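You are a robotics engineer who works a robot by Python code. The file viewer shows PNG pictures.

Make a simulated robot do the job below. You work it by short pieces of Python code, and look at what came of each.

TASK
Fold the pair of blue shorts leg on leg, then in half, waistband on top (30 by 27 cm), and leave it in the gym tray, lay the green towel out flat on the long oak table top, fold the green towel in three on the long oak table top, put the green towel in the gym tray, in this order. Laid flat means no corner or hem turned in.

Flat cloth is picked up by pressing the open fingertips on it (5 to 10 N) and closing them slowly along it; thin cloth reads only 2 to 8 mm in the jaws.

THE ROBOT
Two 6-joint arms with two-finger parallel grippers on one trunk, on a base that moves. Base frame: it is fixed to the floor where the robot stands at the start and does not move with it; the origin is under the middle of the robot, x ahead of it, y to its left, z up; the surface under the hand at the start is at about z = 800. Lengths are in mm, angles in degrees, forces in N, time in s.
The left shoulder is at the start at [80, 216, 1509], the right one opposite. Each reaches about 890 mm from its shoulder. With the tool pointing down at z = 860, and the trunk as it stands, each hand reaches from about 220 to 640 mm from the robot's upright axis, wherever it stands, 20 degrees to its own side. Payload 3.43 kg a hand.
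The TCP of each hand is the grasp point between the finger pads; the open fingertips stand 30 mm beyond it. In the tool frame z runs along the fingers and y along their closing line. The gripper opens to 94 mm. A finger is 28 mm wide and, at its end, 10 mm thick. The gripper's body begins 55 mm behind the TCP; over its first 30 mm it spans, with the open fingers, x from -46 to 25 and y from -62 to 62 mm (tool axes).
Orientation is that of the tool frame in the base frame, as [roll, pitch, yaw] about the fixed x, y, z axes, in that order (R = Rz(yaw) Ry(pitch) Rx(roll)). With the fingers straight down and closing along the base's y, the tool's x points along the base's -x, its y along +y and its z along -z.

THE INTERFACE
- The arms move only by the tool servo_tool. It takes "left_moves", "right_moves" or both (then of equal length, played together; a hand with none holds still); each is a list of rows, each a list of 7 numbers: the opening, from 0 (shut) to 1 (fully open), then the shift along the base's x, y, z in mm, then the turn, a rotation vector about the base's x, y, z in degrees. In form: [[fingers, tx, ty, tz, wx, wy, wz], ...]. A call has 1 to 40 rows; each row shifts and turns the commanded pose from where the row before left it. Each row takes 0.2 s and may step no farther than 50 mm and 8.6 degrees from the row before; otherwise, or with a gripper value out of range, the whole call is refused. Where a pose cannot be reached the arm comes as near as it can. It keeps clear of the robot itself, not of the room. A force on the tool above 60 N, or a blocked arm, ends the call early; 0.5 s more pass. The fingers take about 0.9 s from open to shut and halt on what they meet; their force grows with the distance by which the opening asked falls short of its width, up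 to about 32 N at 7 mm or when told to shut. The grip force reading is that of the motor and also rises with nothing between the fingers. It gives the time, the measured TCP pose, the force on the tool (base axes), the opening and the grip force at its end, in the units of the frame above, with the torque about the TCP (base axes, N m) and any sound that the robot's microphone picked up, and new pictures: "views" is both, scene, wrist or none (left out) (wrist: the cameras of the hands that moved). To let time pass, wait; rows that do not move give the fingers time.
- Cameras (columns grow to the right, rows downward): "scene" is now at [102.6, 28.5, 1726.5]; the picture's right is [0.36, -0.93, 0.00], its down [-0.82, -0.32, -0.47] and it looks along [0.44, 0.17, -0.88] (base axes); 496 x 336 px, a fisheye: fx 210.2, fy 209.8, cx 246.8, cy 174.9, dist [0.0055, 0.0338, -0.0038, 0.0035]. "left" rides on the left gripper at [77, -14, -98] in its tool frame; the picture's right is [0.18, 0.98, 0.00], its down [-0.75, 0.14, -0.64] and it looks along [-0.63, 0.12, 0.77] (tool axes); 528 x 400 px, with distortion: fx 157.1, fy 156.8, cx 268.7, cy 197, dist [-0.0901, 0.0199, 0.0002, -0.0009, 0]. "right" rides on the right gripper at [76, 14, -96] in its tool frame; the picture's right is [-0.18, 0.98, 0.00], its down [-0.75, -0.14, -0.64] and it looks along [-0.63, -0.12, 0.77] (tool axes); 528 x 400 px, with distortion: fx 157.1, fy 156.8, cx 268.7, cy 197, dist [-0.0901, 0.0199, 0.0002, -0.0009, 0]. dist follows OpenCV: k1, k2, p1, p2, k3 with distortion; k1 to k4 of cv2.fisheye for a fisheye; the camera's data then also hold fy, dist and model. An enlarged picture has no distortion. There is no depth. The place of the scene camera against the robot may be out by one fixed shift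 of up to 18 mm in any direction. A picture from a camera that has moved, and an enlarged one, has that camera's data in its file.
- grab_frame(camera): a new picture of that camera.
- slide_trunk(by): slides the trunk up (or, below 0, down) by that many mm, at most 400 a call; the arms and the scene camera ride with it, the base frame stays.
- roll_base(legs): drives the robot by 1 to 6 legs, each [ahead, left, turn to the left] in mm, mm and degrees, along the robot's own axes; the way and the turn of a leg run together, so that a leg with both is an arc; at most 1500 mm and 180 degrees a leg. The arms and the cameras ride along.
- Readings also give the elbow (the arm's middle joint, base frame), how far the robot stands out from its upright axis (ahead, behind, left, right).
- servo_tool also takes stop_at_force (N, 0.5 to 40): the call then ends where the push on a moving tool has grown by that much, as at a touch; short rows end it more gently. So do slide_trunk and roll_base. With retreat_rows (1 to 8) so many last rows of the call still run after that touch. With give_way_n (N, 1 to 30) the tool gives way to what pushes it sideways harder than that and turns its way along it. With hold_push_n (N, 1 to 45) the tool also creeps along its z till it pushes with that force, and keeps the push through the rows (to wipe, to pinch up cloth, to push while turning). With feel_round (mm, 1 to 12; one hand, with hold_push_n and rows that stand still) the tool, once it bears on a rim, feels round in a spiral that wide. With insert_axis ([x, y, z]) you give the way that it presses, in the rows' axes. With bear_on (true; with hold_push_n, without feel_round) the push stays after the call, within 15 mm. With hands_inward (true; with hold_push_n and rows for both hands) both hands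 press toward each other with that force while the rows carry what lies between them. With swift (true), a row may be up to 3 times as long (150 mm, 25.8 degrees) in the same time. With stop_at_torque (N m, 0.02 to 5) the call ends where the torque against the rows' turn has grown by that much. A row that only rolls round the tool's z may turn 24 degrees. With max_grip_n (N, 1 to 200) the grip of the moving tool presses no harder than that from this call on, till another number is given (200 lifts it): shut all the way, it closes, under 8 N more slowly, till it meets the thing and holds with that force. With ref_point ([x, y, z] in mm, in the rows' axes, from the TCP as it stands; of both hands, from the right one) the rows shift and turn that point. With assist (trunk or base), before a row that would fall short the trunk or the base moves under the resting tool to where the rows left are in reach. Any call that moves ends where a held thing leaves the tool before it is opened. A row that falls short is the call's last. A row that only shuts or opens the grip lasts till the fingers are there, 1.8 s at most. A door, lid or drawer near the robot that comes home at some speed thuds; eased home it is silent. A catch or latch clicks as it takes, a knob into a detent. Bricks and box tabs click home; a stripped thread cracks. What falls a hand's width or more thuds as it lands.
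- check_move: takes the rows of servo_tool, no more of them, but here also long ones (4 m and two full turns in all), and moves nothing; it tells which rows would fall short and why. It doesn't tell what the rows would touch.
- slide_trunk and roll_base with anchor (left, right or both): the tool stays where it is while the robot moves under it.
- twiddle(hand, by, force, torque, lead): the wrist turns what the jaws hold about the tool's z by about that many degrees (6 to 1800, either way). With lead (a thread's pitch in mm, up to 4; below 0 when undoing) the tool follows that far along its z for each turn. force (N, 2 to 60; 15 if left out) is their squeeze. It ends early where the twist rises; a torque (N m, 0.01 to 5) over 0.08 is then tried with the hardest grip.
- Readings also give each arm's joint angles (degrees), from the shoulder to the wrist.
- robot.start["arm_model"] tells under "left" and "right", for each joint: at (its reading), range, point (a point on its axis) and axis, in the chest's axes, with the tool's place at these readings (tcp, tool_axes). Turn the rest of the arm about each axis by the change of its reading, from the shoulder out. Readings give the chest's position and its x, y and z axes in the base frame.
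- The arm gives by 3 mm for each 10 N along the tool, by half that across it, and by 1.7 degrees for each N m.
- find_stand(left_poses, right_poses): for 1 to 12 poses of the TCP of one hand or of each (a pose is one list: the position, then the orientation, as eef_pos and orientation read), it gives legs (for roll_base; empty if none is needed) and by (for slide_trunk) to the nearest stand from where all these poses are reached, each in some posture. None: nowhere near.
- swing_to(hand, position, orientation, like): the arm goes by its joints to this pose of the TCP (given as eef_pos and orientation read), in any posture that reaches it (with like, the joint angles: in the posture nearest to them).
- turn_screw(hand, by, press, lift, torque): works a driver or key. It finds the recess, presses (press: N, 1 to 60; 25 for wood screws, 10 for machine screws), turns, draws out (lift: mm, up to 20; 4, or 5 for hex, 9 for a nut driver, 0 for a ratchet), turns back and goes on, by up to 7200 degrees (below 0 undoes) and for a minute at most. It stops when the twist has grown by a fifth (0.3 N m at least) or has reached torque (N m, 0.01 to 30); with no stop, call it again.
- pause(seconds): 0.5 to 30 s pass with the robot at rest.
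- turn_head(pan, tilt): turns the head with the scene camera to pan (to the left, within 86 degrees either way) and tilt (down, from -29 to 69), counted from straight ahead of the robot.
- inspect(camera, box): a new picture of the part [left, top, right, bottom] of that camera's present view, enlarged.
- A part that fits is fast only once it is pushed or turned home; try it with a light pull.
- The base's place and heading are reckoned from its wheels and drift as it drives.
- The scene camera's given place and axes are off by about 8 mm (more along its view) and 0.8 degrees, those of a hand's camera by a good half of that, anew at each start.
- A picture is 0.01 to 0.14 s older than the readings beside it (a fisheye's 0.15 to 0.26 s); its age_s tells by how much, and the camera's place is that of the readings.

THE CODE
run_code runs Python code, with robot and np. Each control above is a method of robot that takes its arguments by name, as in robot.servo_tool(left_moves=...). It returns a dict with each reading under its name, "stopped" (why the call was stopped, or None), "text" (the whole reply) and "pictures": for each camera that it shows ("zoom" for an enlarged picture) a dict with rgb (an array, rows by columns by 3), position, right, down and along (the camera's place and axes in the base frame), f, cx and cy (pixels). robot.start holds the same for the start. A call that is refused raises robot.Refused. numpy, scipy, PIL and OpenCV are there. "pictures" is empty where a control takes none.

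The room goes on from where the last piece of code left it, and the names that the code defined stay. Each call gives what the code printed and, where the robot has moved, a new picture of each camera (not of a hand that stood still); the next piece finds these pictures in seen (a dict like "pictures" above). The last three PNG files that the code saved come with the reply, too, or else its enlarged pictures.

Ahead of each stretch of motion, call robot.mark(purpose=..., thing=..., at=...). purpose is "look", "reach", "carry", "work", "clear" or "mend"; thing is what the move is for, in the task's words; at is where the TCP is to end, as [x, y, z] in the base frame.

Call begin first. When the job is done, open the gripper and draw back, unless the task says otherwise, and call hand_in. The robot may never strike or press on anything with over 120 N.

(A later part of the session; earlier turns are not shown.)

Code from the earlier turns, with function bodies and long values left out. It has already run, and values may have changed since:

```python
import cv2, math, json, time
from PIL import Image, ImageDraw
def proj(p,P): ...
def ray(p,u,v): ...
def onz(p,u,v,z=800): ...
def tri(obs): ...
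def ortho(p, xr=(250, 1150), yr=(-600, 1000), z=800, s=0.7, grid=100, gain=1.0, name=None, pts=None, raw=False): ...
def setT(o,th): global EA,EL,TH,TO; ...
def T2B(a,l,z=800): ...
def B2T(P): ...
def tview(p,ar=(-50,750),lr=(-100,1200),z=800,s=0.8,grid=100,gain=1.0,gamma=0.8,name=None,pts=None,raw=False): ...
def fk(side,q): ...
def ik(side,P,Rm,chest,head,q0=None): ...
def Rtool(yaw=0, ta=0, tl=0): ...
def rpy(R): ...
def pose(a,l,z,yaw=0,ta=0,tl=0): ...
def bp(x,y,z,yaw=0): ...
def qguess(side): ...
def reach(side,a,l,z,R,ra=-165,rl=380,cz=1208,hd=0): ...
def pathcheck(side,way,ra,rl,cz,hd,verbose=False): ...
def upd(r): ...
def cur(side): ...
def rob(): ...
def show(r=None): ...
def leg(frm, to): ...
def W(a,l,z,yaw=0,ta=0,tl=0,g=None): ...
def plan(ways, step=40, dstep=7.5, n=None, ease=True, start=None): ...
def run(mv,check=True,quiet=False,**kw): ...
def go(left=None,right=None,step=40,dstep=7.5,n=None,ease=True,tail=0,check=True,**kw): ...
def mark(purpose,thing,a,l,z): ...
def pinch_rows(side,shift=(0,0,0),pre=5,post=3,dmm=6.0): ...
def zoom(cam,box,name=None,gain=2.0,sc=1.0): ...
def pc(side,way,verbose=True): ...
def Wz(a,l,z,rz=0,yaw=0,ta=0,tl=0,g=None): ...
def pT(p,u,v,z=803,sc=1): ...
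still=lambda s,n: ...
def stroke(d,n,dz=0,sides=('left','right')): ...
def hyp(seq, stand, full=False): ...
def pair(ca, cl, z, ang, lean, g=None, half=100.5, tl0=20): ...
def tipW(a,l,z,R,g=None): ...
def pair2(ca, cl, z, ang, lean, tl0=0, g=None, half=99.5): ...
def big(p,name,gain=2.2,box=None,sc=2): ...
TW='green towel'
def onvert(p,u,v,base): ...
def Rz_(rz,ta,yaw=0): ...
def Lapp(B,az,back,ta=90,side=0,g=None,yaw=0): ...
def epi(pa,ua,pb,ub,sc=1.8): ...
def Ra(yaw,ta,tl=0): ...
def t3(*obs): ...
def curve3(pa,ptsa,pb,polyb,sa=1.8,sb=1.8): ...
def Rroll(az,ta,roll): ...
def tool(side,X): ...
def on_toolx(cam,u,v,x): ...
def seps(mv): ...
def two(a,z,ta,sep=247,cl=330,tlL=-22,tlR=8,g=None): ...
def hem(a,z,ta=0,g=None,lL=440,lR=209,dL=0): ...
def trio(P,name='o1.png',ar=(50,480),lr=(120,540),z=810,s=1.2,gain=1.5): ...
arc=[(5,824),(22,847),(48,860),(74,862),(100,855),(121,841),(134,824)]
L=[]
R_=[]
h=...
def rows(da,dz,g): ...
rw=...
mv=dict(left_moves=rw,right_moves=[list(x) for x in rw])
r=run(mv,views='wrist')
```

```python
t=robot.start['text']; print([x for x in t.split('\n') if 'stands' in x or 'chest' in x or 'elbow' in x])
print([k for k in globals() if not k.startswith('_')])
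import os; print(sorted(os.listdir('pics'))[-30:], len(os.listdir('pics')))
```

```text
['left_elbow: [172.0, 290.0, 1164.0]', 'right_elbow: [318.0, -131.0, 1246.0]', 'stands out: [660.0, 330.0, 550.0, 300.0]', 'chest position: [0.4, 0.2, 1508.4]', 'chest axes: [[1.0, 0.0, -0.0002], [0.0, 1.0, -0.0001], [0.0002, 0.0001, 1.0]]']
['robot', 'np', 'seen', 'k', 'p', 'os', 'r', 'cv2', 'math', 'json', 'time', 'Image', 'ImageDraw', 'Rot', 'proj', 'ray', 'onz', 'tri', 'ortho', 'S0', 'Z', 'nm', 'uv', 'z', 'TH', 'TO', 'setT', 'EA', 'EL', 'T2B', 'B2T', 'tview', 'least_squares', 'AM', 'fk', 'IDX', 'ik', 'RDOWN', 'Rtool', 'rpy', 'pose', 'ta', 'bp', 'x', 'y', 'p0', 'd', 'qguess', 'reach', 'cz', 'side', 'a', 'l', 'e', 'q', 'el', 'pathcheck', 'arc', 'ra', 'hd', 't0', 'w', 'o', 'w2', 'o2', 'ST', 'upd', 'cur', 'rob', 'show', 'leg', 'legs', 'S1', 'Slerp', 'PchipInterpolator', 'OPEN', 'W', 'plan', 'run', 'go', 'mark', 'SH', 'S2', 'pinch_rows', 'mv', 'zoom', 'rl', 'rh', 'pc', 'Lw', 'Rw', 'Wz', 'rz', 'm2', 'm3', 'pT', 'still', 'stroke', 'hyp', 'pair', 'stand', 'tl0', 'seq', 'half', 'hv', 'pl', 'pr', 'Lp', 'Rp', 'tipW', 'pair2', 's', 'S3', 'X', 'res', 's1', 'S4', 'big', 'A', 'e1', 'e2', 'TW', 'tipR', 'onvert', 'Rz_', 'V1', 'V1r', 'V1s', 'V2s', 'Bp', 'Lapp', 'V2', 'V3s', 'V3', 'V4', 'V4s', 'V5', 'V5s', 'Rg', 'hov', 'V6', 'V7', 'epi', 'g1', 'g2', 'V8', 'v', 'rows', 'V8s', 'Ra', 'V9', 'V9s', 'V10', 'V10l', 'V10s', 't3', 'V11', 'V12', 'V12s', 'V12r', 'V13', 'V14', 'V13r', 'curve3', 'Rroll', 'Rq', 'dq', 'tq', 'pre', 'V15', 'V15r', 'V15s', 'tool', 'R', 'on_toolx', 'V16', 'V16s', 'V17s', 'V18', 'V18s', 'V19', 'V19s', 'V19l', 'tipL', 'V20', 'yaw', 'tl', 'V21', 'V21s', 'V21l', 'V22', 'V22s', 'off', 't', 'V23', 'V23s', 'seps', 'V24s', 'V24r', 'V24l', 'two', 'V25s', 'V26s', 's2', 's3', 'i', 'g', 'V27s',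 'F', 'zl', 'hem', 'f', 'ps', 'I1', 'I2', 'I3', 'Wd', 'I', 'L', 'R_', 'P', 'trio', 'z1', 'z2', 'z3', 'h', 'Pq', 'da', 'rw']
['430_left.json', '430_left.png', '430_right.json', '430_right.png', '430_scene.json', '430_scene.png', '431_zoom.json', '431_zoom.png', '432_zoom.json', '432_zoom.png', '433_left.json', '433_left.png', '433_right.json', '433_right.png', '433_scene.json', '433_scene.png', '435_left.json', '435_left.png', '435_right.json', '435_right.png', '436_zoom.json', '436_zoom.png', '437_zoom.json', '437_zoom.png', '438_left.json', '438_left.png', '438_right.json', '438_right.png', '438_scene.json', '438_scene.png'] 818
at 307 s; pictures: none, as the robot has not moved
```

```python
def loadp(n):
    j=json.load(open('pics/%s.json'%n)); j['rgb']=np.array(Image.open('pics/%s.png'%n).convert('RGB')); return j
fs=sorted([f[:-5] for f in os.listdir('pics') if f.endswith('.json') and ('left' in f or 'right' in f)],key=lambda s:int(s.split('_')[0]))
print(json.load(open('pics/438_left.json')))
for f in fs:
    j=json.load(open('pics/%s.json'%f))
    pos=B2T(np.array(j['position'])); al=np.array(j['along'])
    if pos[0]<130: print(f,np.round(pos),np.round([al@EA,al@EL,al[2]],2))
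```

```text
{'position': [865.4, 155.8, 943.7], 'right': [0.9971, -0.0769, 0.0002], 'down': [-0.0593, -0.7672, 0.6386], 'along': [-0.049, -0.6367, -0.7696], 'f': 157.1, 'cx': 268.7, 'cy': 197.0, 'fy': 156.8, 'dist': [-0.0901, 0.0199, 0.0002, -0.0009, 0], 'model': 'radial', 'age_s': 0.02}
000_left [-226.  692. 1119.] [ 0.58  0.27 -0.77]
000_right [  83.  271. 1233.] [ 0.64  0.04 -0.77]
001_right [  83.  271. 1233.] [ 0.64  0.04 -0.77]
001_left [-226.  692. 1119.] [ 0.58  0.27 -0.77]
015_right [  83.  271. 1233.] [ 0.64  0.04 -0.77]
015_left [-226.  692. 1119.] [ 0.58  0.27 -0.77]
046_left [-226.  692. 1119.] [ 0.58  0.27 -0.77]
046_right [  83.  271. 1233.] [ 0.64  0.04 -0.77]
080_right [-34. 105. 847.] [ 0.96 -0.12  0.25]
080_left [ 67. 435. 857.] [0.98 0.11 0.16]
085_left [ 67. 435. 857.] [0.98 0.11 0.16]
085_right [-34. 105. 847.] [ 0.96 -0.12  0.25]
087_left [ 67. 435. 857.] [0.98 0.11 0.16]
087_right [-34. 105. 847.] [ 0.96 -0.12  0.25]
096_left [ 67. 435. 857.] [0.98 0.11 0.16]
096_right [-34. 105. 847.] [ 0.96 -0.12  0.25]
100_left [ 86. 431. 841.] [0.77 0.12 0.63]
100_right [-13. 125. 846.] [ 0.68 -0.21  0.7 ]
104_right [-56. 127. 838.] [ 0.95 -0.29  0.07]
104_left [ 38. 437. 849.] [ 0.99  0.12 -0.01]
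106_right [-56. 127. 838.] [ 0.95 -0.29  0.07]
106_left [ 38. 437. 849.] [ 0.99  0.12 -0.01]
110_left [-39. 472. 955.] [ 0.98  0.11 -0.14]
110_right [ -74.  115. 1013.] [ 0.75 -0.33 -0.58]
115_left [-39. 472. 955.] [ 0.98  0.11 -0.14]
115_right [ -74.  115. 1013.] [ 0.75 -0.33 -0.58]
120_right [ 86. 183. 932.] [ 0.54 -0.34 -0.77]
124_left [ 91. 425. 934.] [ 0.64 -0.04 -0.77]
124_right [ 14. 195. 933.] [ 0.54 -0.34 -0.77]
128_left [ -38.  546. 1026.] [ 0.87  0.12 -0.48]
128_right [  54.   34. 1058.] [ 0.81 -0.11 -0.58]
141_right [  54.   34. 1058.] [ 0.81 -0.11 -0.58]
141_left [ -38.  546. 1026.] [ 0.87  0.12 -0.48]
148_right [  54.   34. 1058.] [ 0.81 -0.11 -0.58]
148_left [ -38.  546. 1026.] [ 0.87  0.12 -0.48]
157_right [  54.   34. 1058.] [ 0.81 -0.11 -0.58]
157_left [ -38.  546. 1026.] [ 0.87  0.12 -0.48]
161_left [-14. 268. 966.] [ 0.81  0.17 -0.56]
164_left [-14. 268. 966.] [ 0.81  0.17 -0.56]
170_left [-25. 271. 908.] [ 0.81  0.17 -0.56]
175_left [ -30.  271. 1127.] [ 0.85  0.18 -0.5 ]
179_left [ 115.  557. 1206.] [ 0.65 -0.58 -0.49]
220_left [  43. 1122. 1043.] [ 0.85 -0.26 -0.45]
225_left [  43. 1122. 1043.] [ 0.85 -0.26 -0.45]
227_left [  43. 1122. 1043.] [ 0.85 -0.26 -0.45]
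232_left [  43. 1122. 1148.] [ 0.85 -0.26 -0.45]
237_right [-230.  353. 1221.] [ 0.83 -0.54  0.12]
237_left [-316.  852. 1148.] [ 0.85 -0.27 -0.45]
241_left [-316.  852. 1148.] [ 0.85 -0.27 -0.45]
241_right [-230.  353. 1221.] [ 0.83 -0.54  0.12]
243_right [-230.  353. 1221.] [ 0.83 -0.54  0.12]
243_left [-316.  852. 1148.] [ 0.85 -0.27 -0.45]
248_left [-123.  721. 1079.] [ 0.45 -0.89 -0.01]
248_right [ -63.  190. 1292.] [0.43 0.83 0.36]
257_left [-196.  590. 1051.] [ 0.67 -0.68  0.29]
257_right [ -96.  246. 1289.] [0.8  0.49 0.35]
264_right [ 43.  52. 970.] [ 0.28  0.92 -0.27]
264_left [-196.  590. 1051.] [ 0.67 -0.68  0.29]
271_left [-195.  590.  921.] [ 0.67 -0.68  0.29]
271_right [ 90. 105. 904.] [ 0.11  0.98 -0.15]
276_left [-195.  590.  921.] [ 0.67 -0.68  0.29]
276_right [ 46. 166. 862.] [ 0.42  0.89 -0.18]
280_left [-196.  590.  921.] [ 0.67 -0.68  0.29]
280_right [ 48. 172. 862.] [ 0.42  0.89 -0.18]
286_left [-195.  590. 1051.] [ 0.67 -0.68  0.29]
286_right [  16.  257. 1390.] [ 0.55  0.62 -0.56]
296_right [  17.  405. 1391.] [ 0.54 -0.62 -0.57]
296_left [-195.  590. 1051.] [ 0.67 -0.68  0.29]
305_right [  17.  405. 1391.] [ 0.54 -0.62 -0.57]
305_left [ -43.  545. 1213.] [ 0.28 -0.72 -0.63]
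309_right [  17.  405. 1391.] [ 0.54 -0.62 -0.57]
309_left [  -5.  478. 1214.] [ 0.28 -0.72 -0.63]
313_left [  -5.  478. 1214.] [ 0.28 -0.72 -0.63]
313_right [  17.  405. 1391.] [ 0.54 -0.62 -0.57]
317_left [  24.  654. 1347.] [ 0.43 -0.87 -0.26]
317_right [  18.  405. 1391.] [ 0.54 -0.62 -0.57]
319_left [  24.  654. 1347.] [ 0.43 -0.87 -0.26]
319_right [  18.  405. 1391.] [ 0.54 -0.62 -0.57]
324_right [  81.  281. 1224.] [ 0.05  0.66 -0.75]
324_left [   6.  575. 1390.] [ 0.51 -0.78 -0.36]
329_right [  67.  229. 1199.] [ 0.05  0.66 -0.75]
329_left [   6.  575. 1391.] [ 0.51 -0.78 -0.36]
336_left [ 126.  568. 1430.] [-0.35 -0.63 -0.69]
336_right [ -39.  212. 1187.] [ 0.15  0.76 -0.63]
341_right [ -25.  298. 1167.] [ 0.15  0.76 -0.63]
341_left [ 126.  568. 1430.] [-0.35 -0.63 -0.69]
346_left [ 126.  568. 1430.] [-0.35 -0.63 -0.69]
346_right [  -4.  351. 1170.] [ 0.15  0.76 -0.63]
349_right [  -3.  351. 1171.] [ 0.15  0.76 -0.63]
349_left [ 126.  568. 1430.] [-0.35 -0.63 -0.69]
355_left [ -82.  533. 1299.] [ 0.48 -0.84 -0.25]
355_right [ -72.  240. 1360.] [ 0.42 -0.52 -0.75]
362_left [ 50. 561. 963.] [ 0.14 -0.81 -0.57]
362_right [ 80. 274. 992.] [-0.09 -0.58 -0.81]
399_left [129. 517. 955.] [ 0.42 -0.63 -0.65]
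400_left [129. 517. 955.] [ 0.42 -0.63 -0.65]
406_left [ 129.  517. 1055.] [ 0.42 -0.63 -0.65]
419_left [123. 523. 946.] [ 0.11 -0.63 -0.77]
422_left [123. 523. 946.] [ 0.11 -0.63 -0.77]
at 307 s; pictures: none, as the robot has not moved
```

```python
def br(p,g=2.5): return (255*np.clip(p['rgb']/255.*g,0,1)**0.7).astype(np.uint8)
ns=['336_left','355_right','362_right','324_right','422_left','422_right']
ims=[br(loadp(n)) for n in ns if os.path.exists('pics/%s.png'%n)]
while len(ims)<6: ims.append(np.zeros_like(ims[0]))
Image.fromarray(np.vstack([np.hstack(ims[:3]),np.hstack(ims[3:])])).save('o1.png')
```

```text
at 307 s; pictures: o1.png
```

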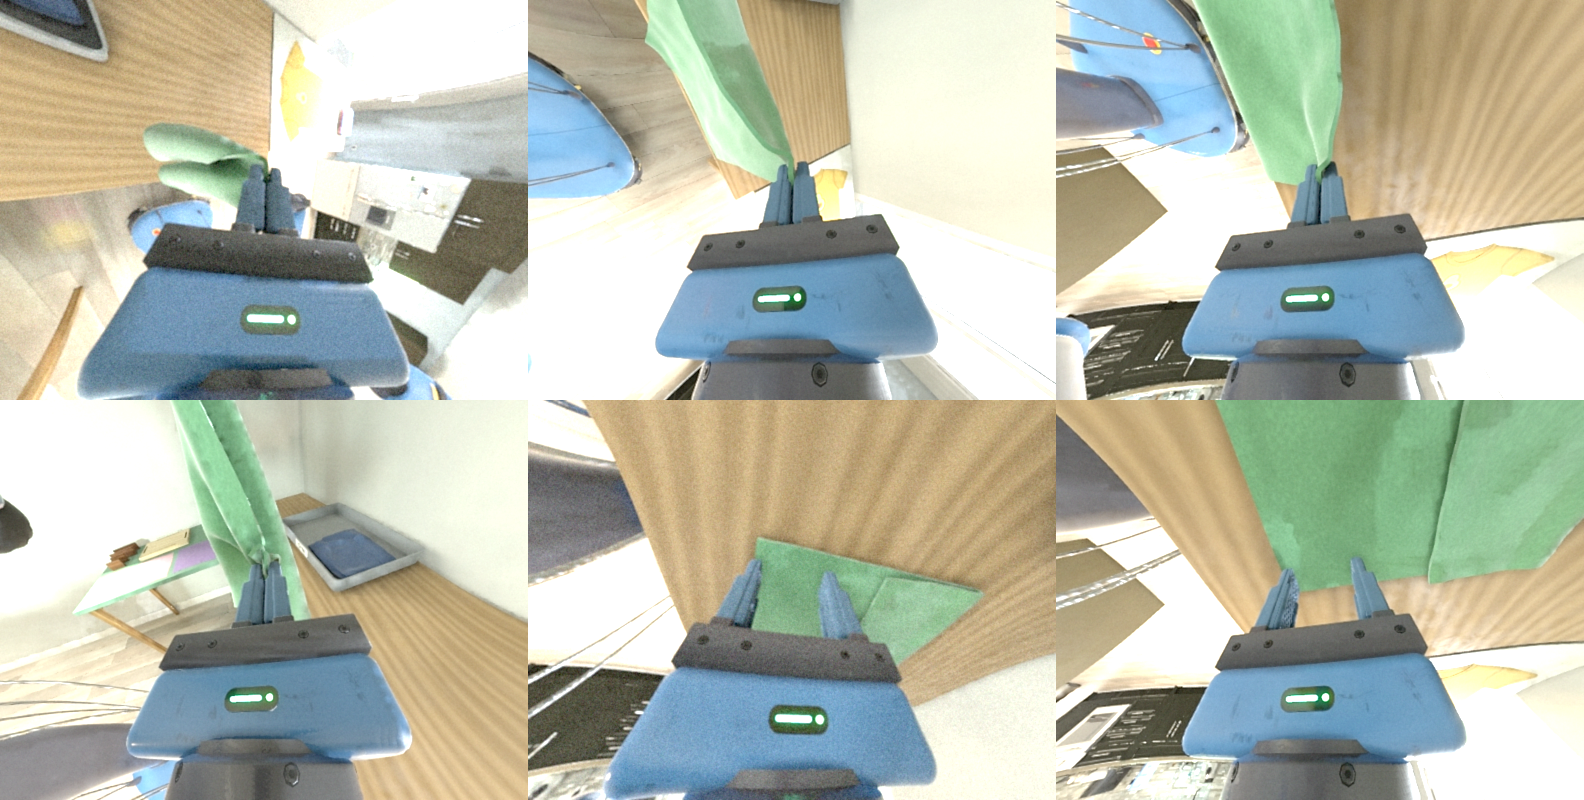

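```python
for n in ('336','355','362','438'):
    j=json.load(open('pics/%s_scene.json'%n)); al=np.array(j['along']); print(n,np.round(B2T(np.array(j['position']))),np.round([al@EA,al@EL,al[2]],2))
def lp(n):
    p=loadp(n)
    for k in ('position','right','down','along'): p[k]=np.array(p[k],float)
    return p
Is=[]
for zz in (150,280):
    row=[tview(lp(n),ar=(-800,300),lr=(-100,900),z=zz,s=0.5,grid=100,gain=2.0) for n in ('336_left','355_right','362_right')]
    Is.append(np.hstack([np.array(x) for x in row]))
Image.fromarray(np.vstack(Is)).save('o1.png')
```

```text
336 [-451.  418. 1726.] [ 0.44  0.17 -0.88]
355 [-451.  418. 1726.] [ 0.44  0.17 -0.88]
362 [-451.  418. 1492.] [ 0.44  0.17 -0.88]
438 [ -83.  419. 1592.] [ 0.44  0.17 -0.88]
at 307 s; pictures: o1.png
```

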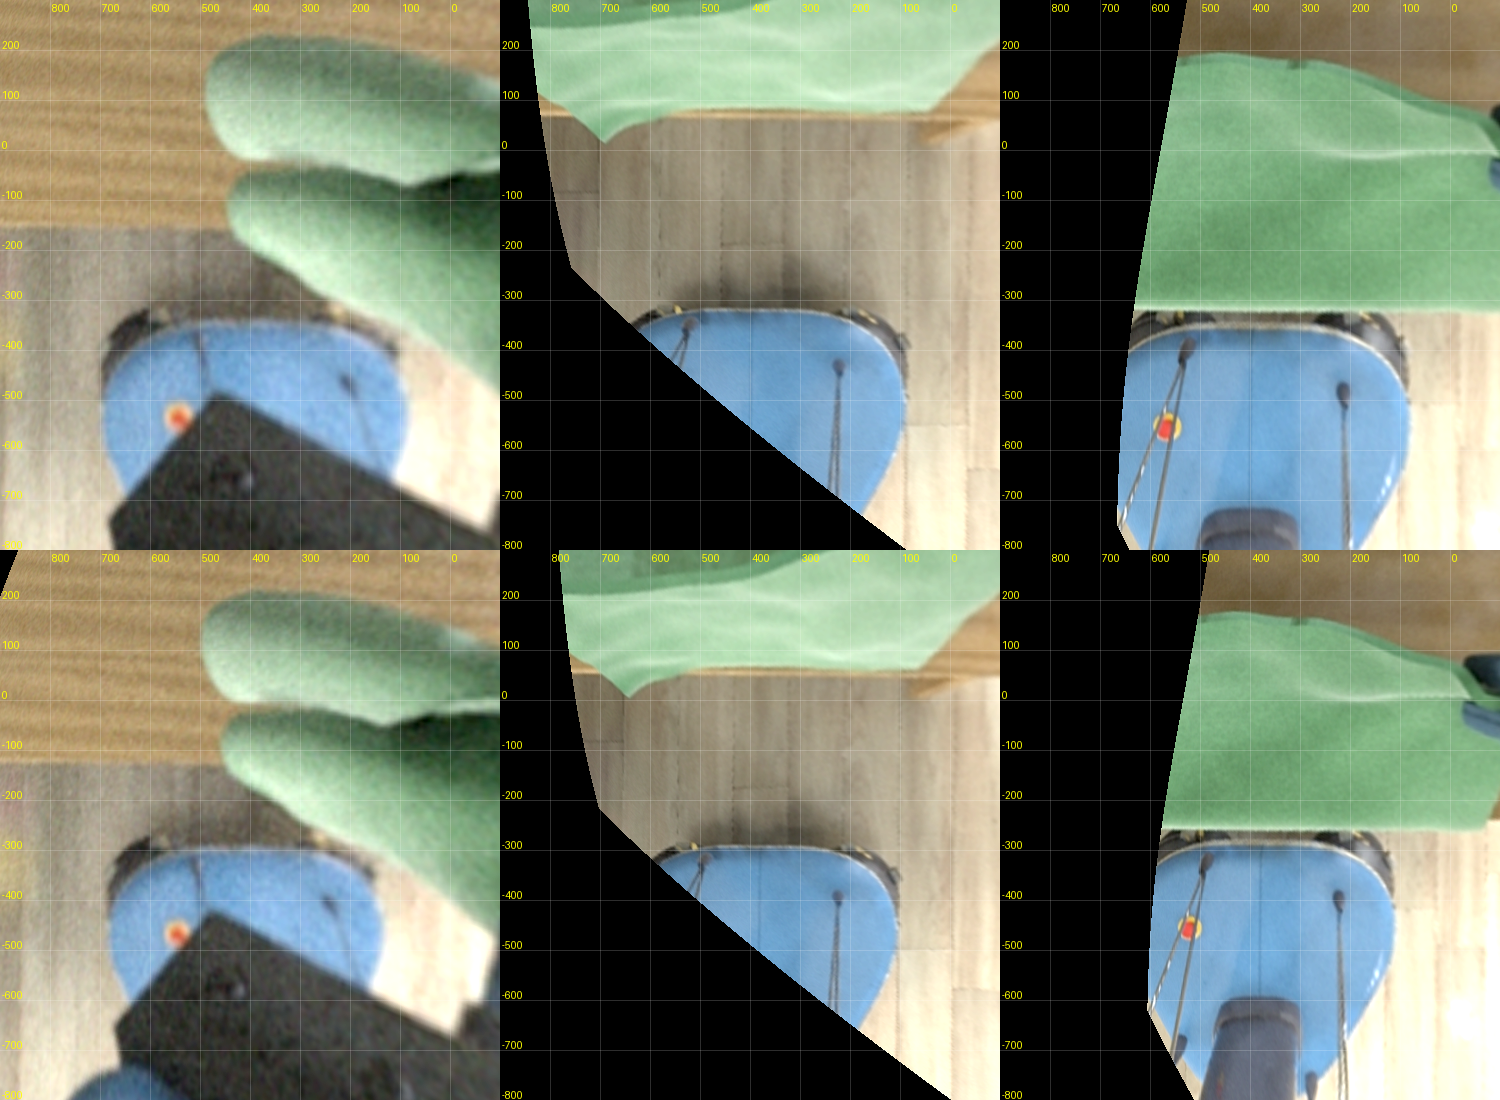

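```python
al=sorted([f[:-4] for f in os.listdir('pics') if f.endswith('.png')],key=lambda s:int(s.split('_')[0]))
sel=[f for f in al if 88<=int(f.split('_')[0])<=160 and 'scene' not in f]
print(len(sel),sel)
def sheet(ns,name,cols=6,w=330,h=250,g=2.0):
    rows=(len(ns)+cols-1)//cols; S=Image.new('RGB',(cols*w,rows*h)); D=ImageDraw.Draw(S)
    for i,n in enumerate(ns):
        S.paste(Image.fromarray(br(loadp(n),g)).resize((w,h),Image.LANCZOS),((i%cols)*w,(i//cols)*h)); D.text(((i%cols)*w+3,(i//cols)*h+3),n,fill=(255,0,0))
    S.save(name)
sheet(sel[:30],'o1.png',g=1.4); sheet(sel[30:60],'o2.png',g=1.4)
```

```text
32 ['096_left', '096_right', '099_zoom', '100_left', '100_right', '103_zoom', '104_left', '104_right', '106_left', '106_right', '109_zoom', '110_left', '110_right', '111_zoom', '112_zoom', '113_zoom', '115_right', '115_left', '120_left', '120_right', '123_zoom', '124_right', '124_left', '127_zoom', '128_right', '128_left', '141_right', '141_left', '148_left', '148_right', '157_right', '157_left']
at 307 s; pictures: o1.png, o2.png
```

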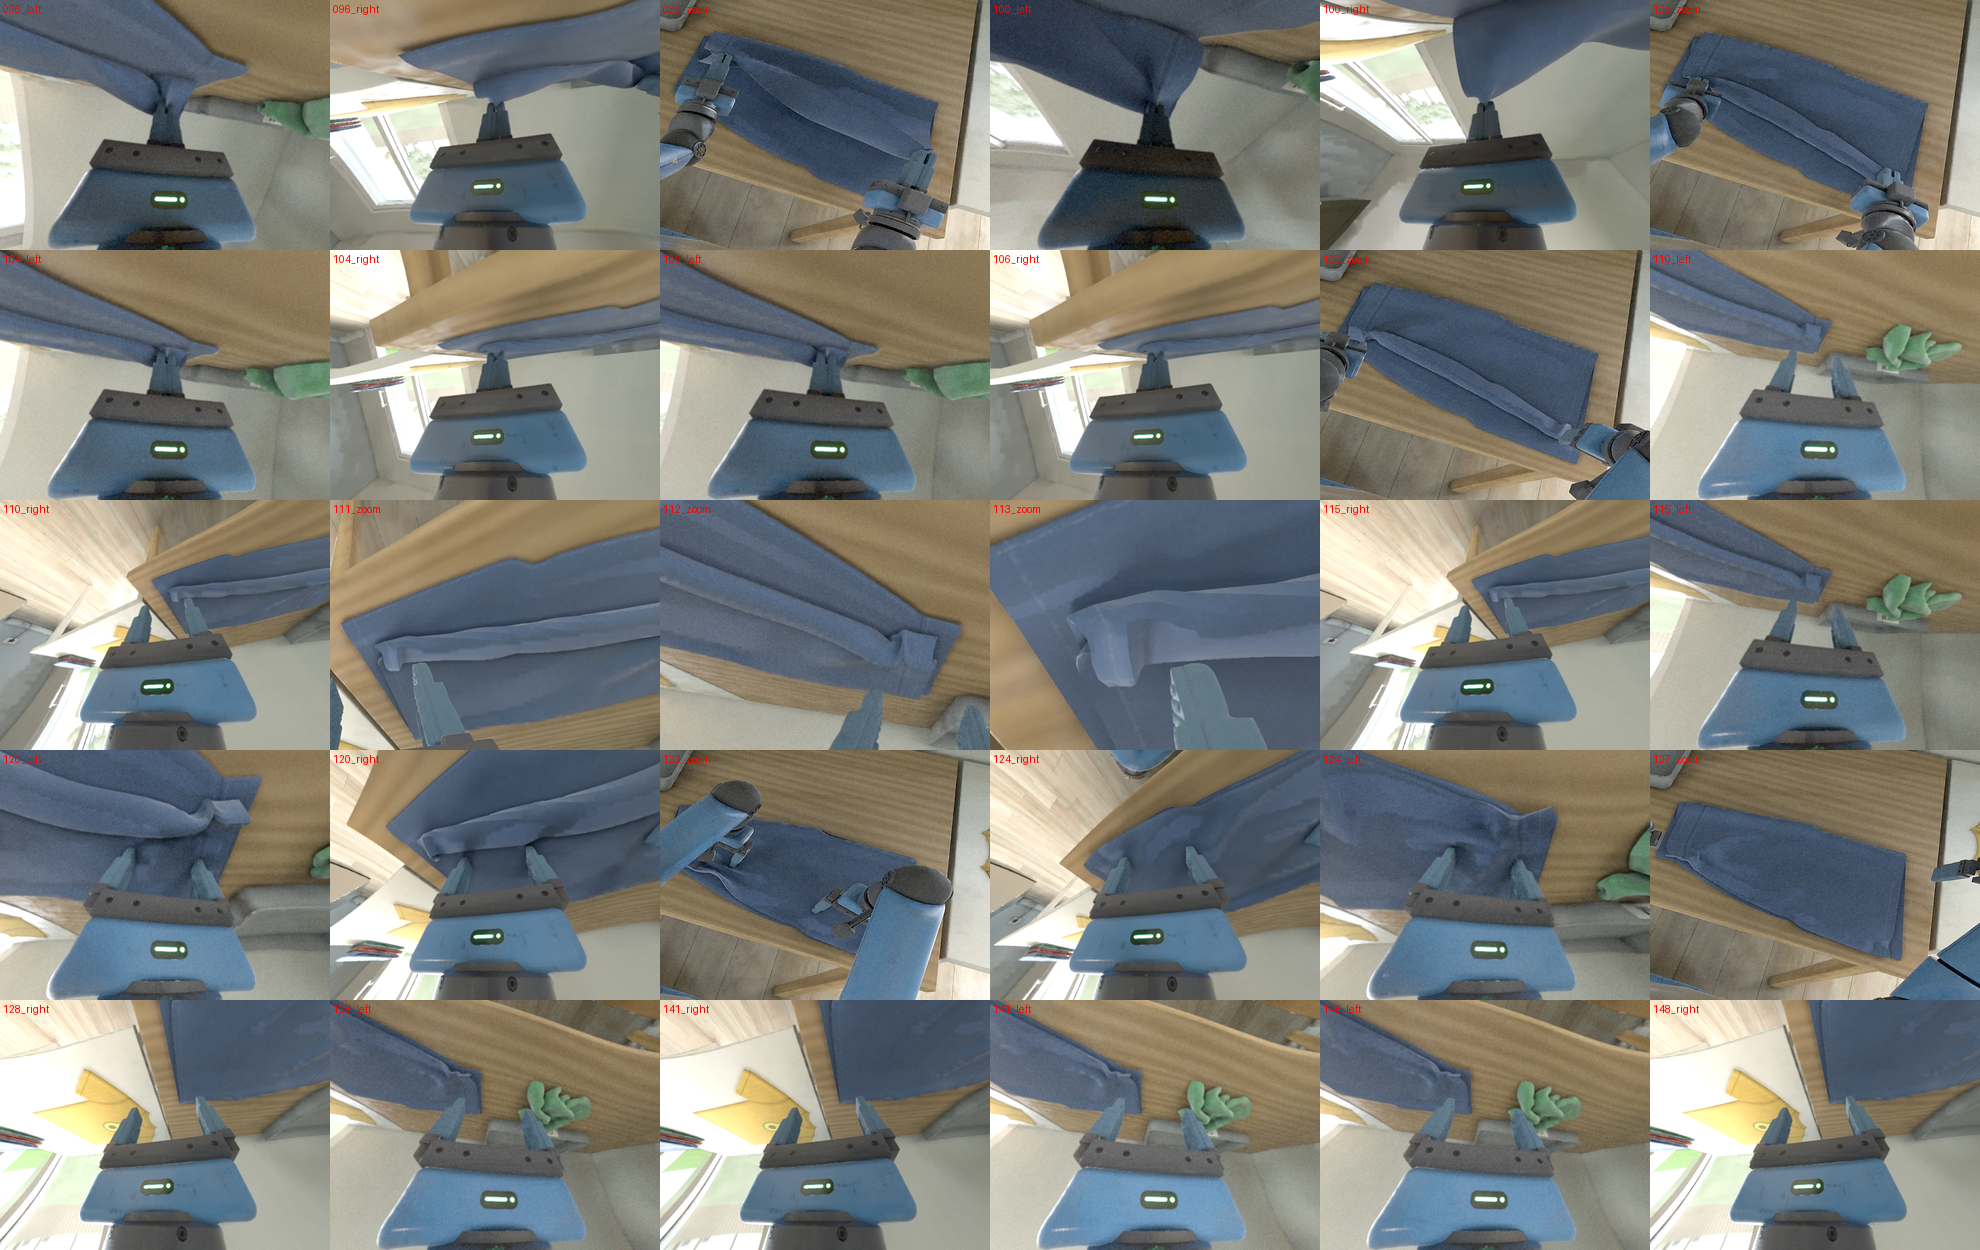

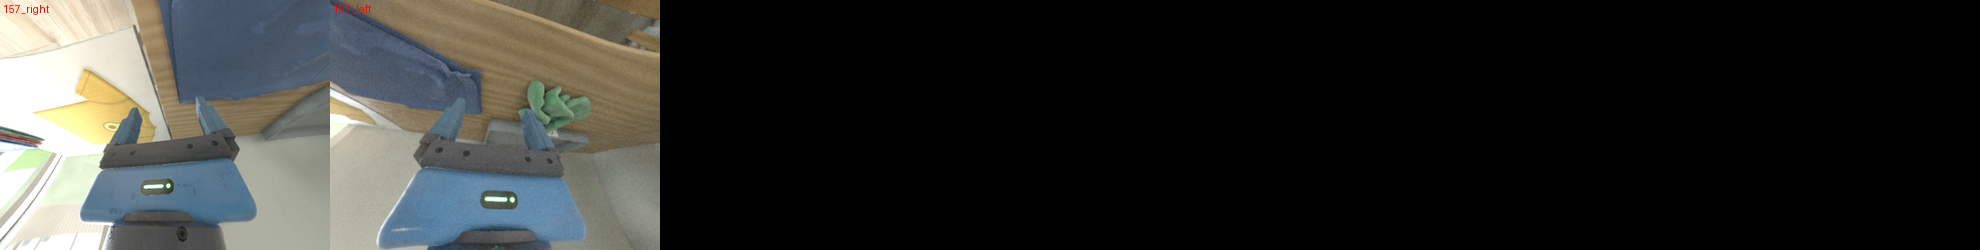

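```python
sel=[f for f in al if 161<=int(f.split('_')[0])<=228 and 'scene' not in f]
print(len(sel),sel)
sheet(sel[:30],'o1.png',g=1.4)
if len(sel)>30: sheet(sel[30:60],'o2.png',g=1.4)
```

```text
53 ['161_left', '162_right', '164_left', '164_right', '168_zoom', '169_zoom', '170_right', '170_left', '174_zoom', '175_right', '175_left', '178_zoom', '179_right', '179_left', '181_zoom', '183_left', '184_right', '185_right', '185_left', '189_zoom', '190_left', '190_right', '191_zoom', '192_zoom', '195_zoom', '196_zoom', '197_zoom', '198_left', '198_right', '201_zoom', '202_zoom', '203_zoom', '204_right', '204_left', '207_zoom', '208_left', '209_right', '209_left', '210_zoom', '211_zoom', '212_zoom', '213_zoom', '215_left', '215_right', '218_zoom', '219_right', '220_left', '220_right', '224_zoom', '225_right', '225_left', '227_left', '227_right']
at 307 s; pictures: o1.png, o2.png
```

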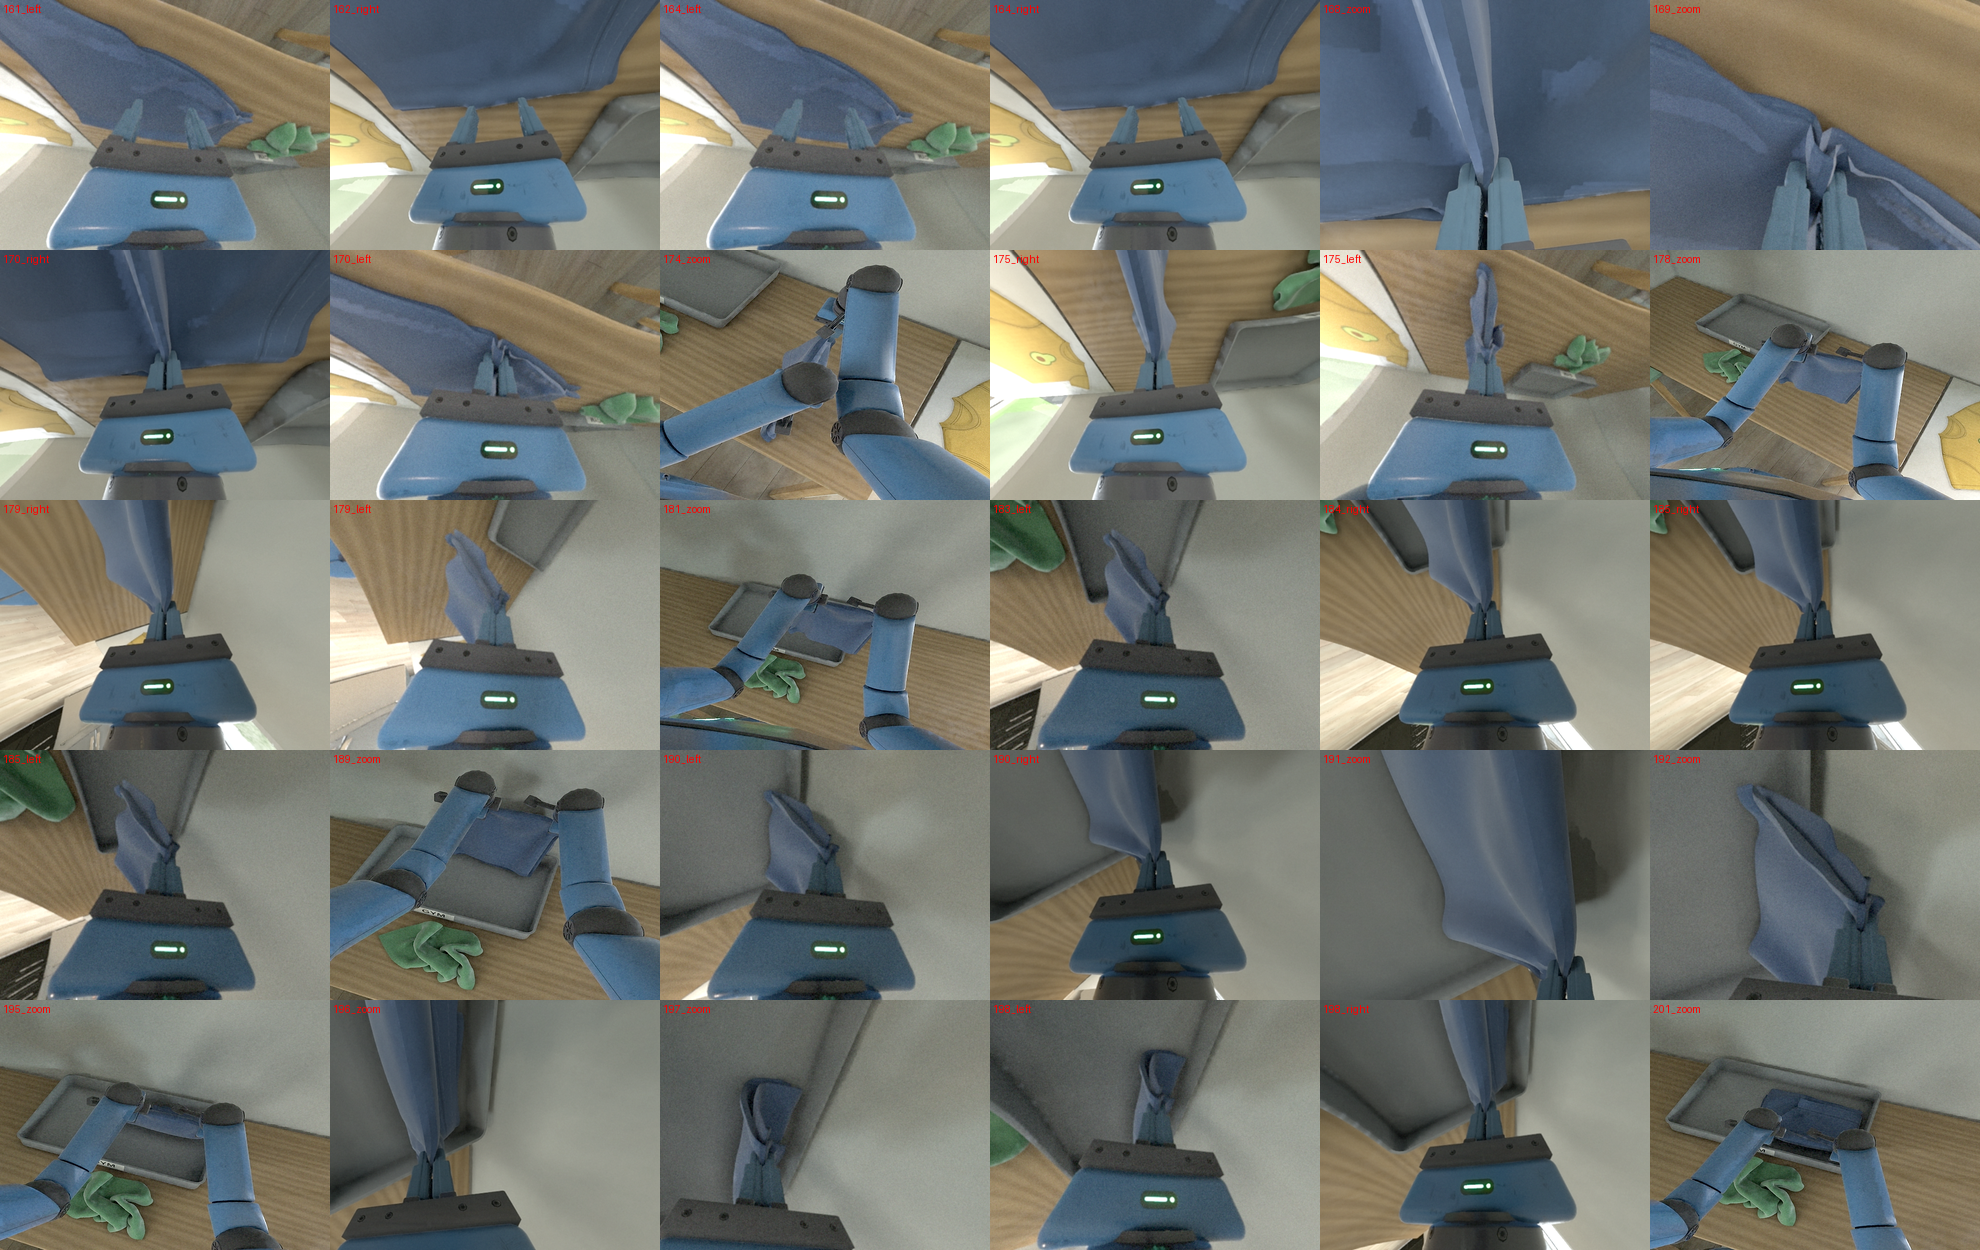

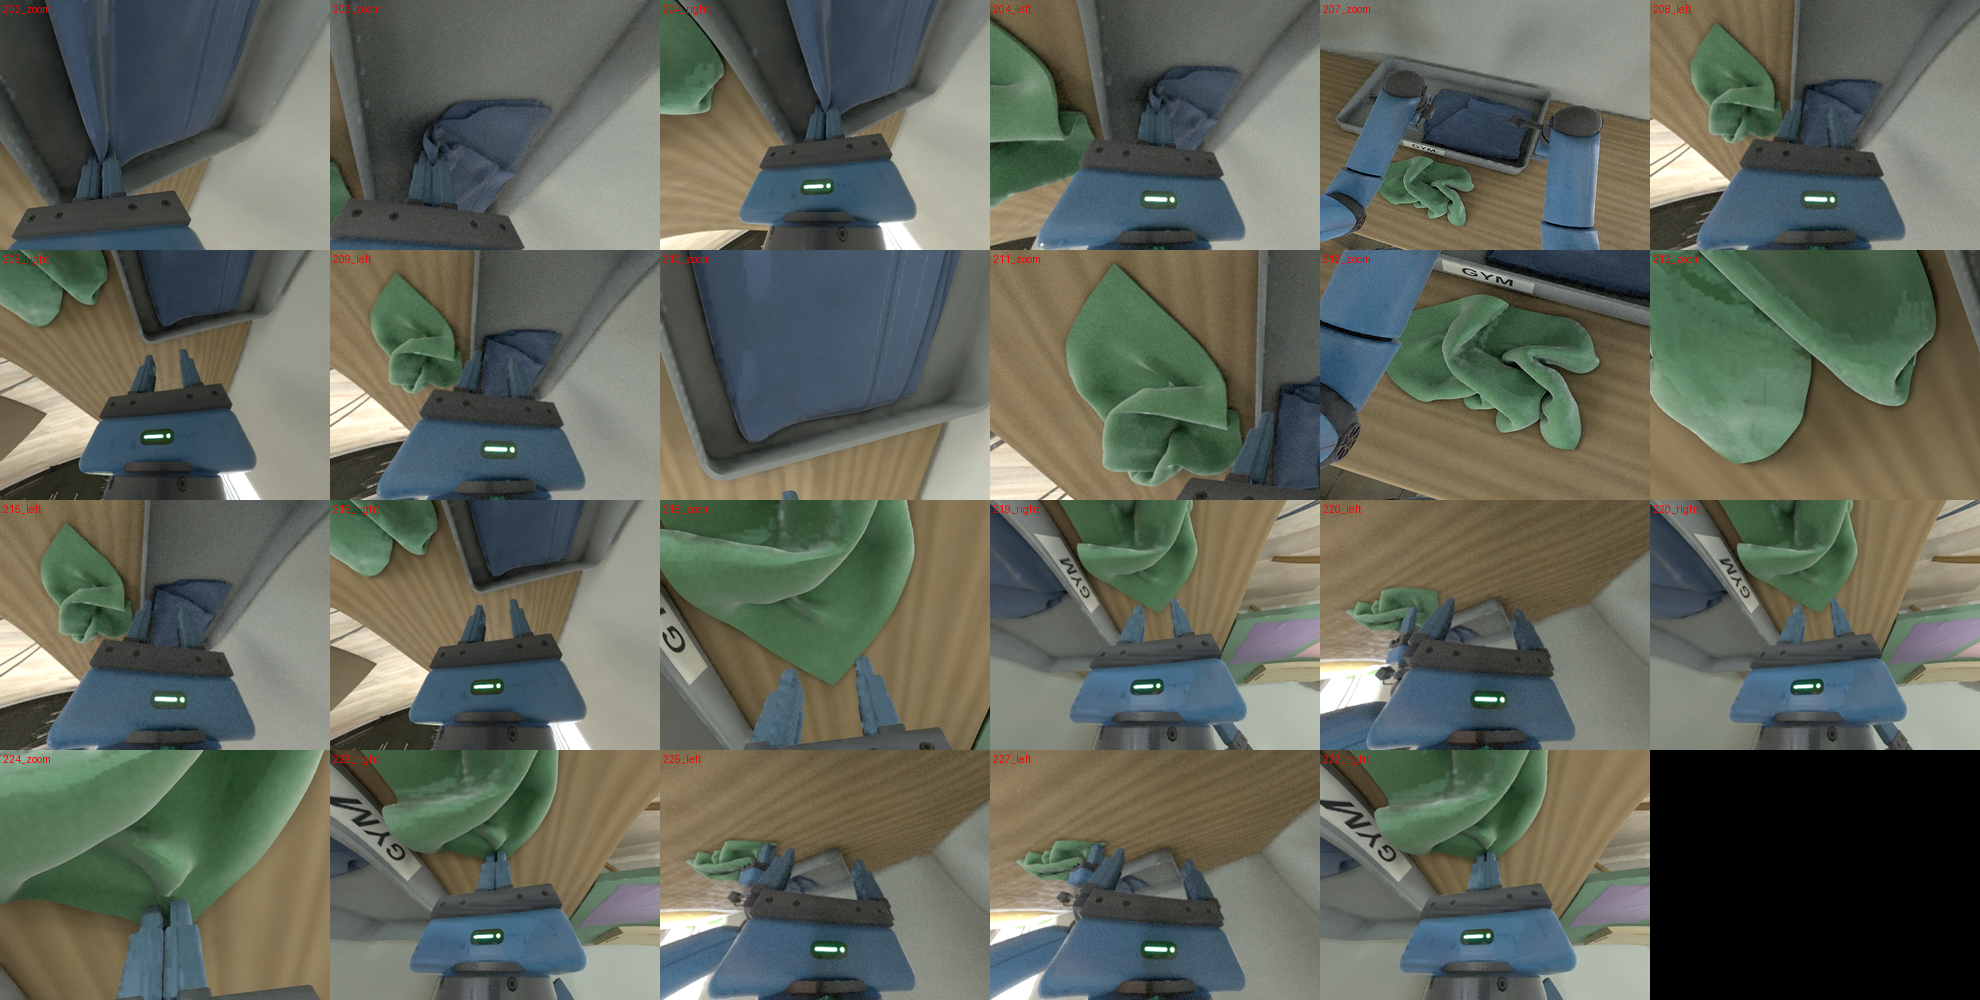

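```python
mark('clear',TW,310,255,915)
L=[tipW(378,442,845,Ra(-90,0,0),1),tipW(345,380,885,Ra(-55,3,0),1),tipW(312,258,885,Ra(2,0,0),0.96)]
R_=[tipW(375,216,845,Ra(-90,0,0),1),tipW(270,110,895,Ra(-75,12,0),1),tipW(140,50,925,Ra(-60,25,0),1)]
mv=plan({'left':L,'right':R_},step=30,dstep=7.5)
print(len(mv['left_moves']),robot.check_move(**mv)['text'],seps(mv))
pc('left',L); pc('right',R_)
```

```text
17 right hand would fall short: row 15, 16, 17 (row 15: the arm would meet the robot's body; short by 14.0 mm and 2.0 degrees; no clear posture reaches the last pose from here; it does with the base 0.0 mm ahead and 100.0 to the left; it does with the tool turned by [-3.0, 14.0, -3.0] degrees about the base axes; with assist the robot looks for a place from which the rows are in reach) [226. 226. 231. 242. 254. 267. 277. 281. 282. 282. 282. 282. 281. 279.
 277. 274. 273.]
    left [378. 442. 875.] err 0 [-18.  26.  73.   0. -99. -71.] elbow [  76.  545. 1065.] cam [378. 519. 973.]
    left [343. 380. 915.] err 0 [ -27.   24.   84.   -1. -105.  -28.] elbow [  54.  524. 1058.] cam [ 294.  443. 1011.]
    left [312. 258. 915.] err 0 [ -39.   33.   69.    0. -102.   42.] elbow [  68.  462. 1089.] cam [ 235.  255. 1013.]
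    right [375. 216. 875.] err 0 [  -5.   22.   80.   -0. -102.   95.] elbow [  58.  190. 1050.] cam [375. 293. 973.]
    right [264. 110. 924.] err 0 [  11.    0.  117.    2. -106.   65.] elbow [ -72.  169. 1011.] cam [ 224.  184. 1016.]
    right [127.  50. 952.] err 0 [ 40. -22. 140.  16. -98.  25.] elbow [-188.  242. 1024.] cam [  51.  117. 1025.]
at 307 s; pictures: scene
```

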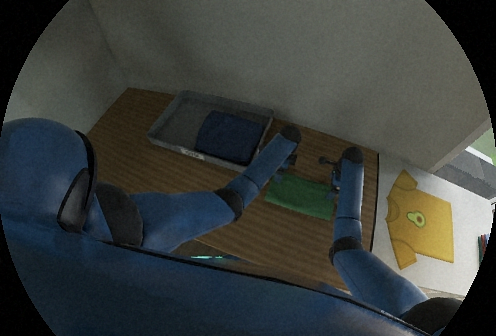

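```python
R_=[tipW(375,216,845,Ra(-90,0,0),1),tipW(295,110,895,Ra(-90,8,0),1),tipW(215,30,915,Ra(-90,14,-3),1)]
mv=plan({'left':L,'right':R_},step=30,dstep=7.5)
pc('right',R_)
r=run(mv,views='both')
r2=robot.pause(seconds=2); upd(r2)
trio(r['pictures'],'o1.png',ar=(180,440),lr=(140,520),z=814,s=1.6)
z1=zoom('left',[90,60,400,250],'o2.png',gain=2.2)
z3=zoom('scene',[250,150,350,235],'o3.png',gain=2.2)
```

```text
right [375. 216. 875.] err 0 [  -5.   22.   80.   -0. -102.   95.] elbow [  58.  190. 1050.] cam [375. 293. 973.]
    right [291. 110. 925.] err 0 [  10.    6.  110.    1. -109.   80.] elbow [ -33.  163. 1018.] cam [ 277.  187. 1022.]
    right [208.  32. 944.] err 0 [  26.   -4.  126.    4. -107.   65.] elbow [-102.  172. 1010.] cam [ 185.  114. 1035.]
stopped: None | t 311.2
  left T [311.8 257.8 915.8] z [-0. -0. -1.] y [-0.04  1.    0.  ] F [0.0, 2.2, -0.6] w 90.6 g 0.1 q [ -40.   32.   70.    0. -103.   42.]
  right T [207.   32.2 944.2] z [ 0.24 -0.05 -0.97] y [0.97 0.01 0.24] F [1.3, 1.5, 1.0] w 93.7 g 0.0 q [  26.   -5.  126.    4. -108.   65.]
  robot T [-187.8  392.6   -0.4] chest 1373.6
at 313 s; pictures: scene, right, left, o1.png, o2.png, o3.png
```

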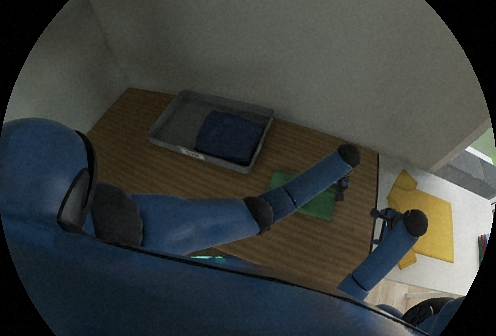

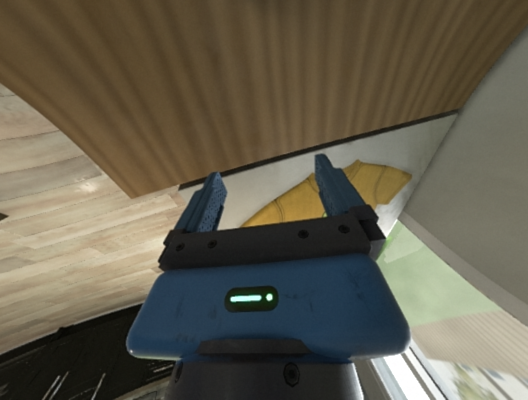

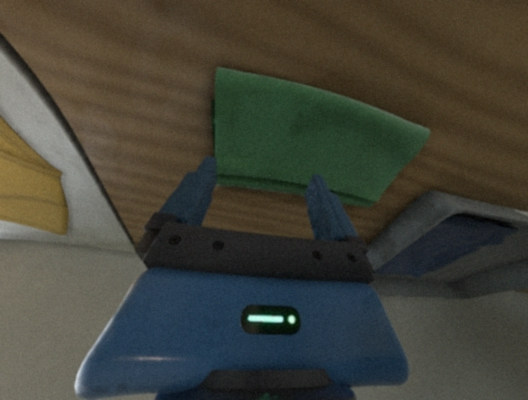

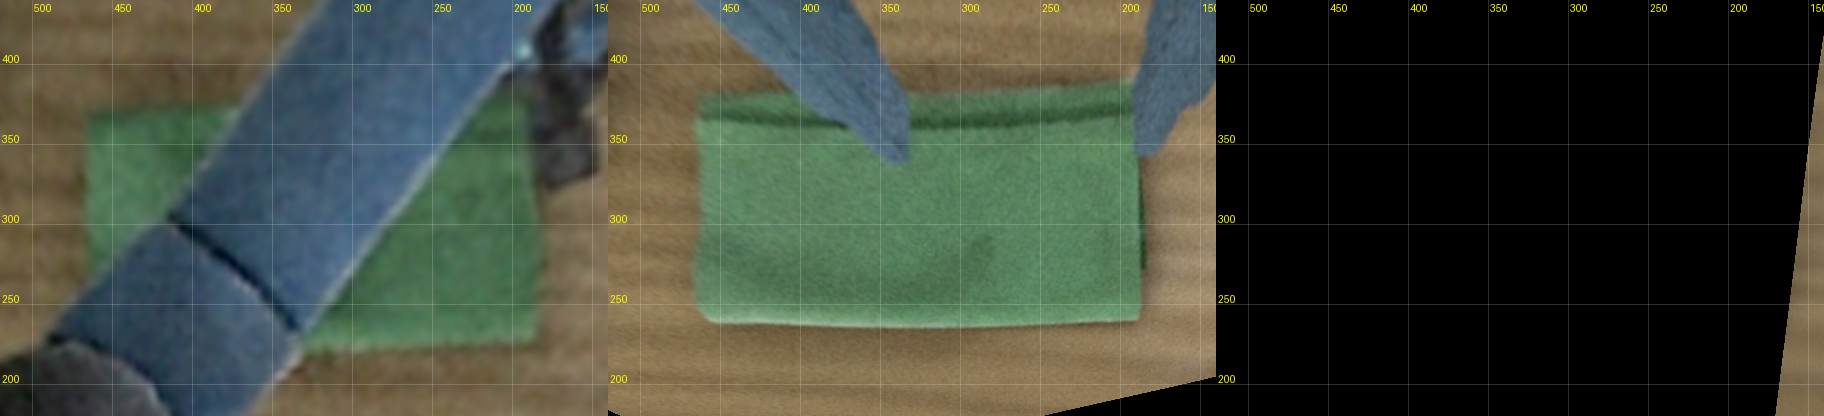

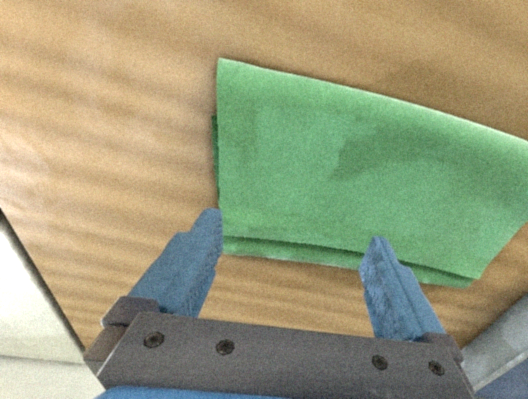

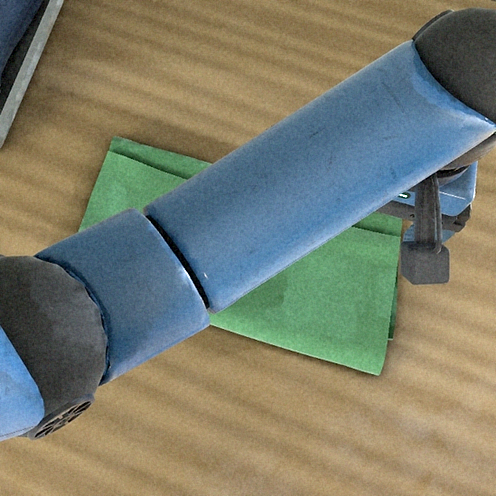

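```python
mark('reach',TW,316,283,845)
go(left=[tipW(316,253,821,Ra(2,0,0),0.96)],step=16,quiet=True)
r=run(dict(left_moves=pinch_rows('left',(-1.3,36,0),pre=4,dmm=7)),check=False,hold_push_n=8,max_grip_n=17,views='wrist')
z1=zoom('left',[150,50,400,237],'o2.png',gain=2.2)
z3=zoom('scene',[270,160,350,230],'o3.png',gain=2.2)
```

```text
stopped: None | t 319.1
  left T [315.9 287.3 840.8] z [ 0. -0. -1.] y [-0.04  1.   -0.  ] F [-1.3, -0.4, 8.0] w 21.8 g 11.1 q [-37.  29.  62.   0. -91.  39.]
  right T [206.7  32.  944.4] z [ 0.24 -0.05 -0.97] y [0.97 0.01 0.24] F [1.2, 1.3, 0.9] w 93.7 g 0.1 q [  26.   -5.  126.    4. -108.   65.]
  robot T [-187.7  392.7   -0.4] chest 1373.6
at 319 s; pictures: scene, left, o2.png, o3.png
```

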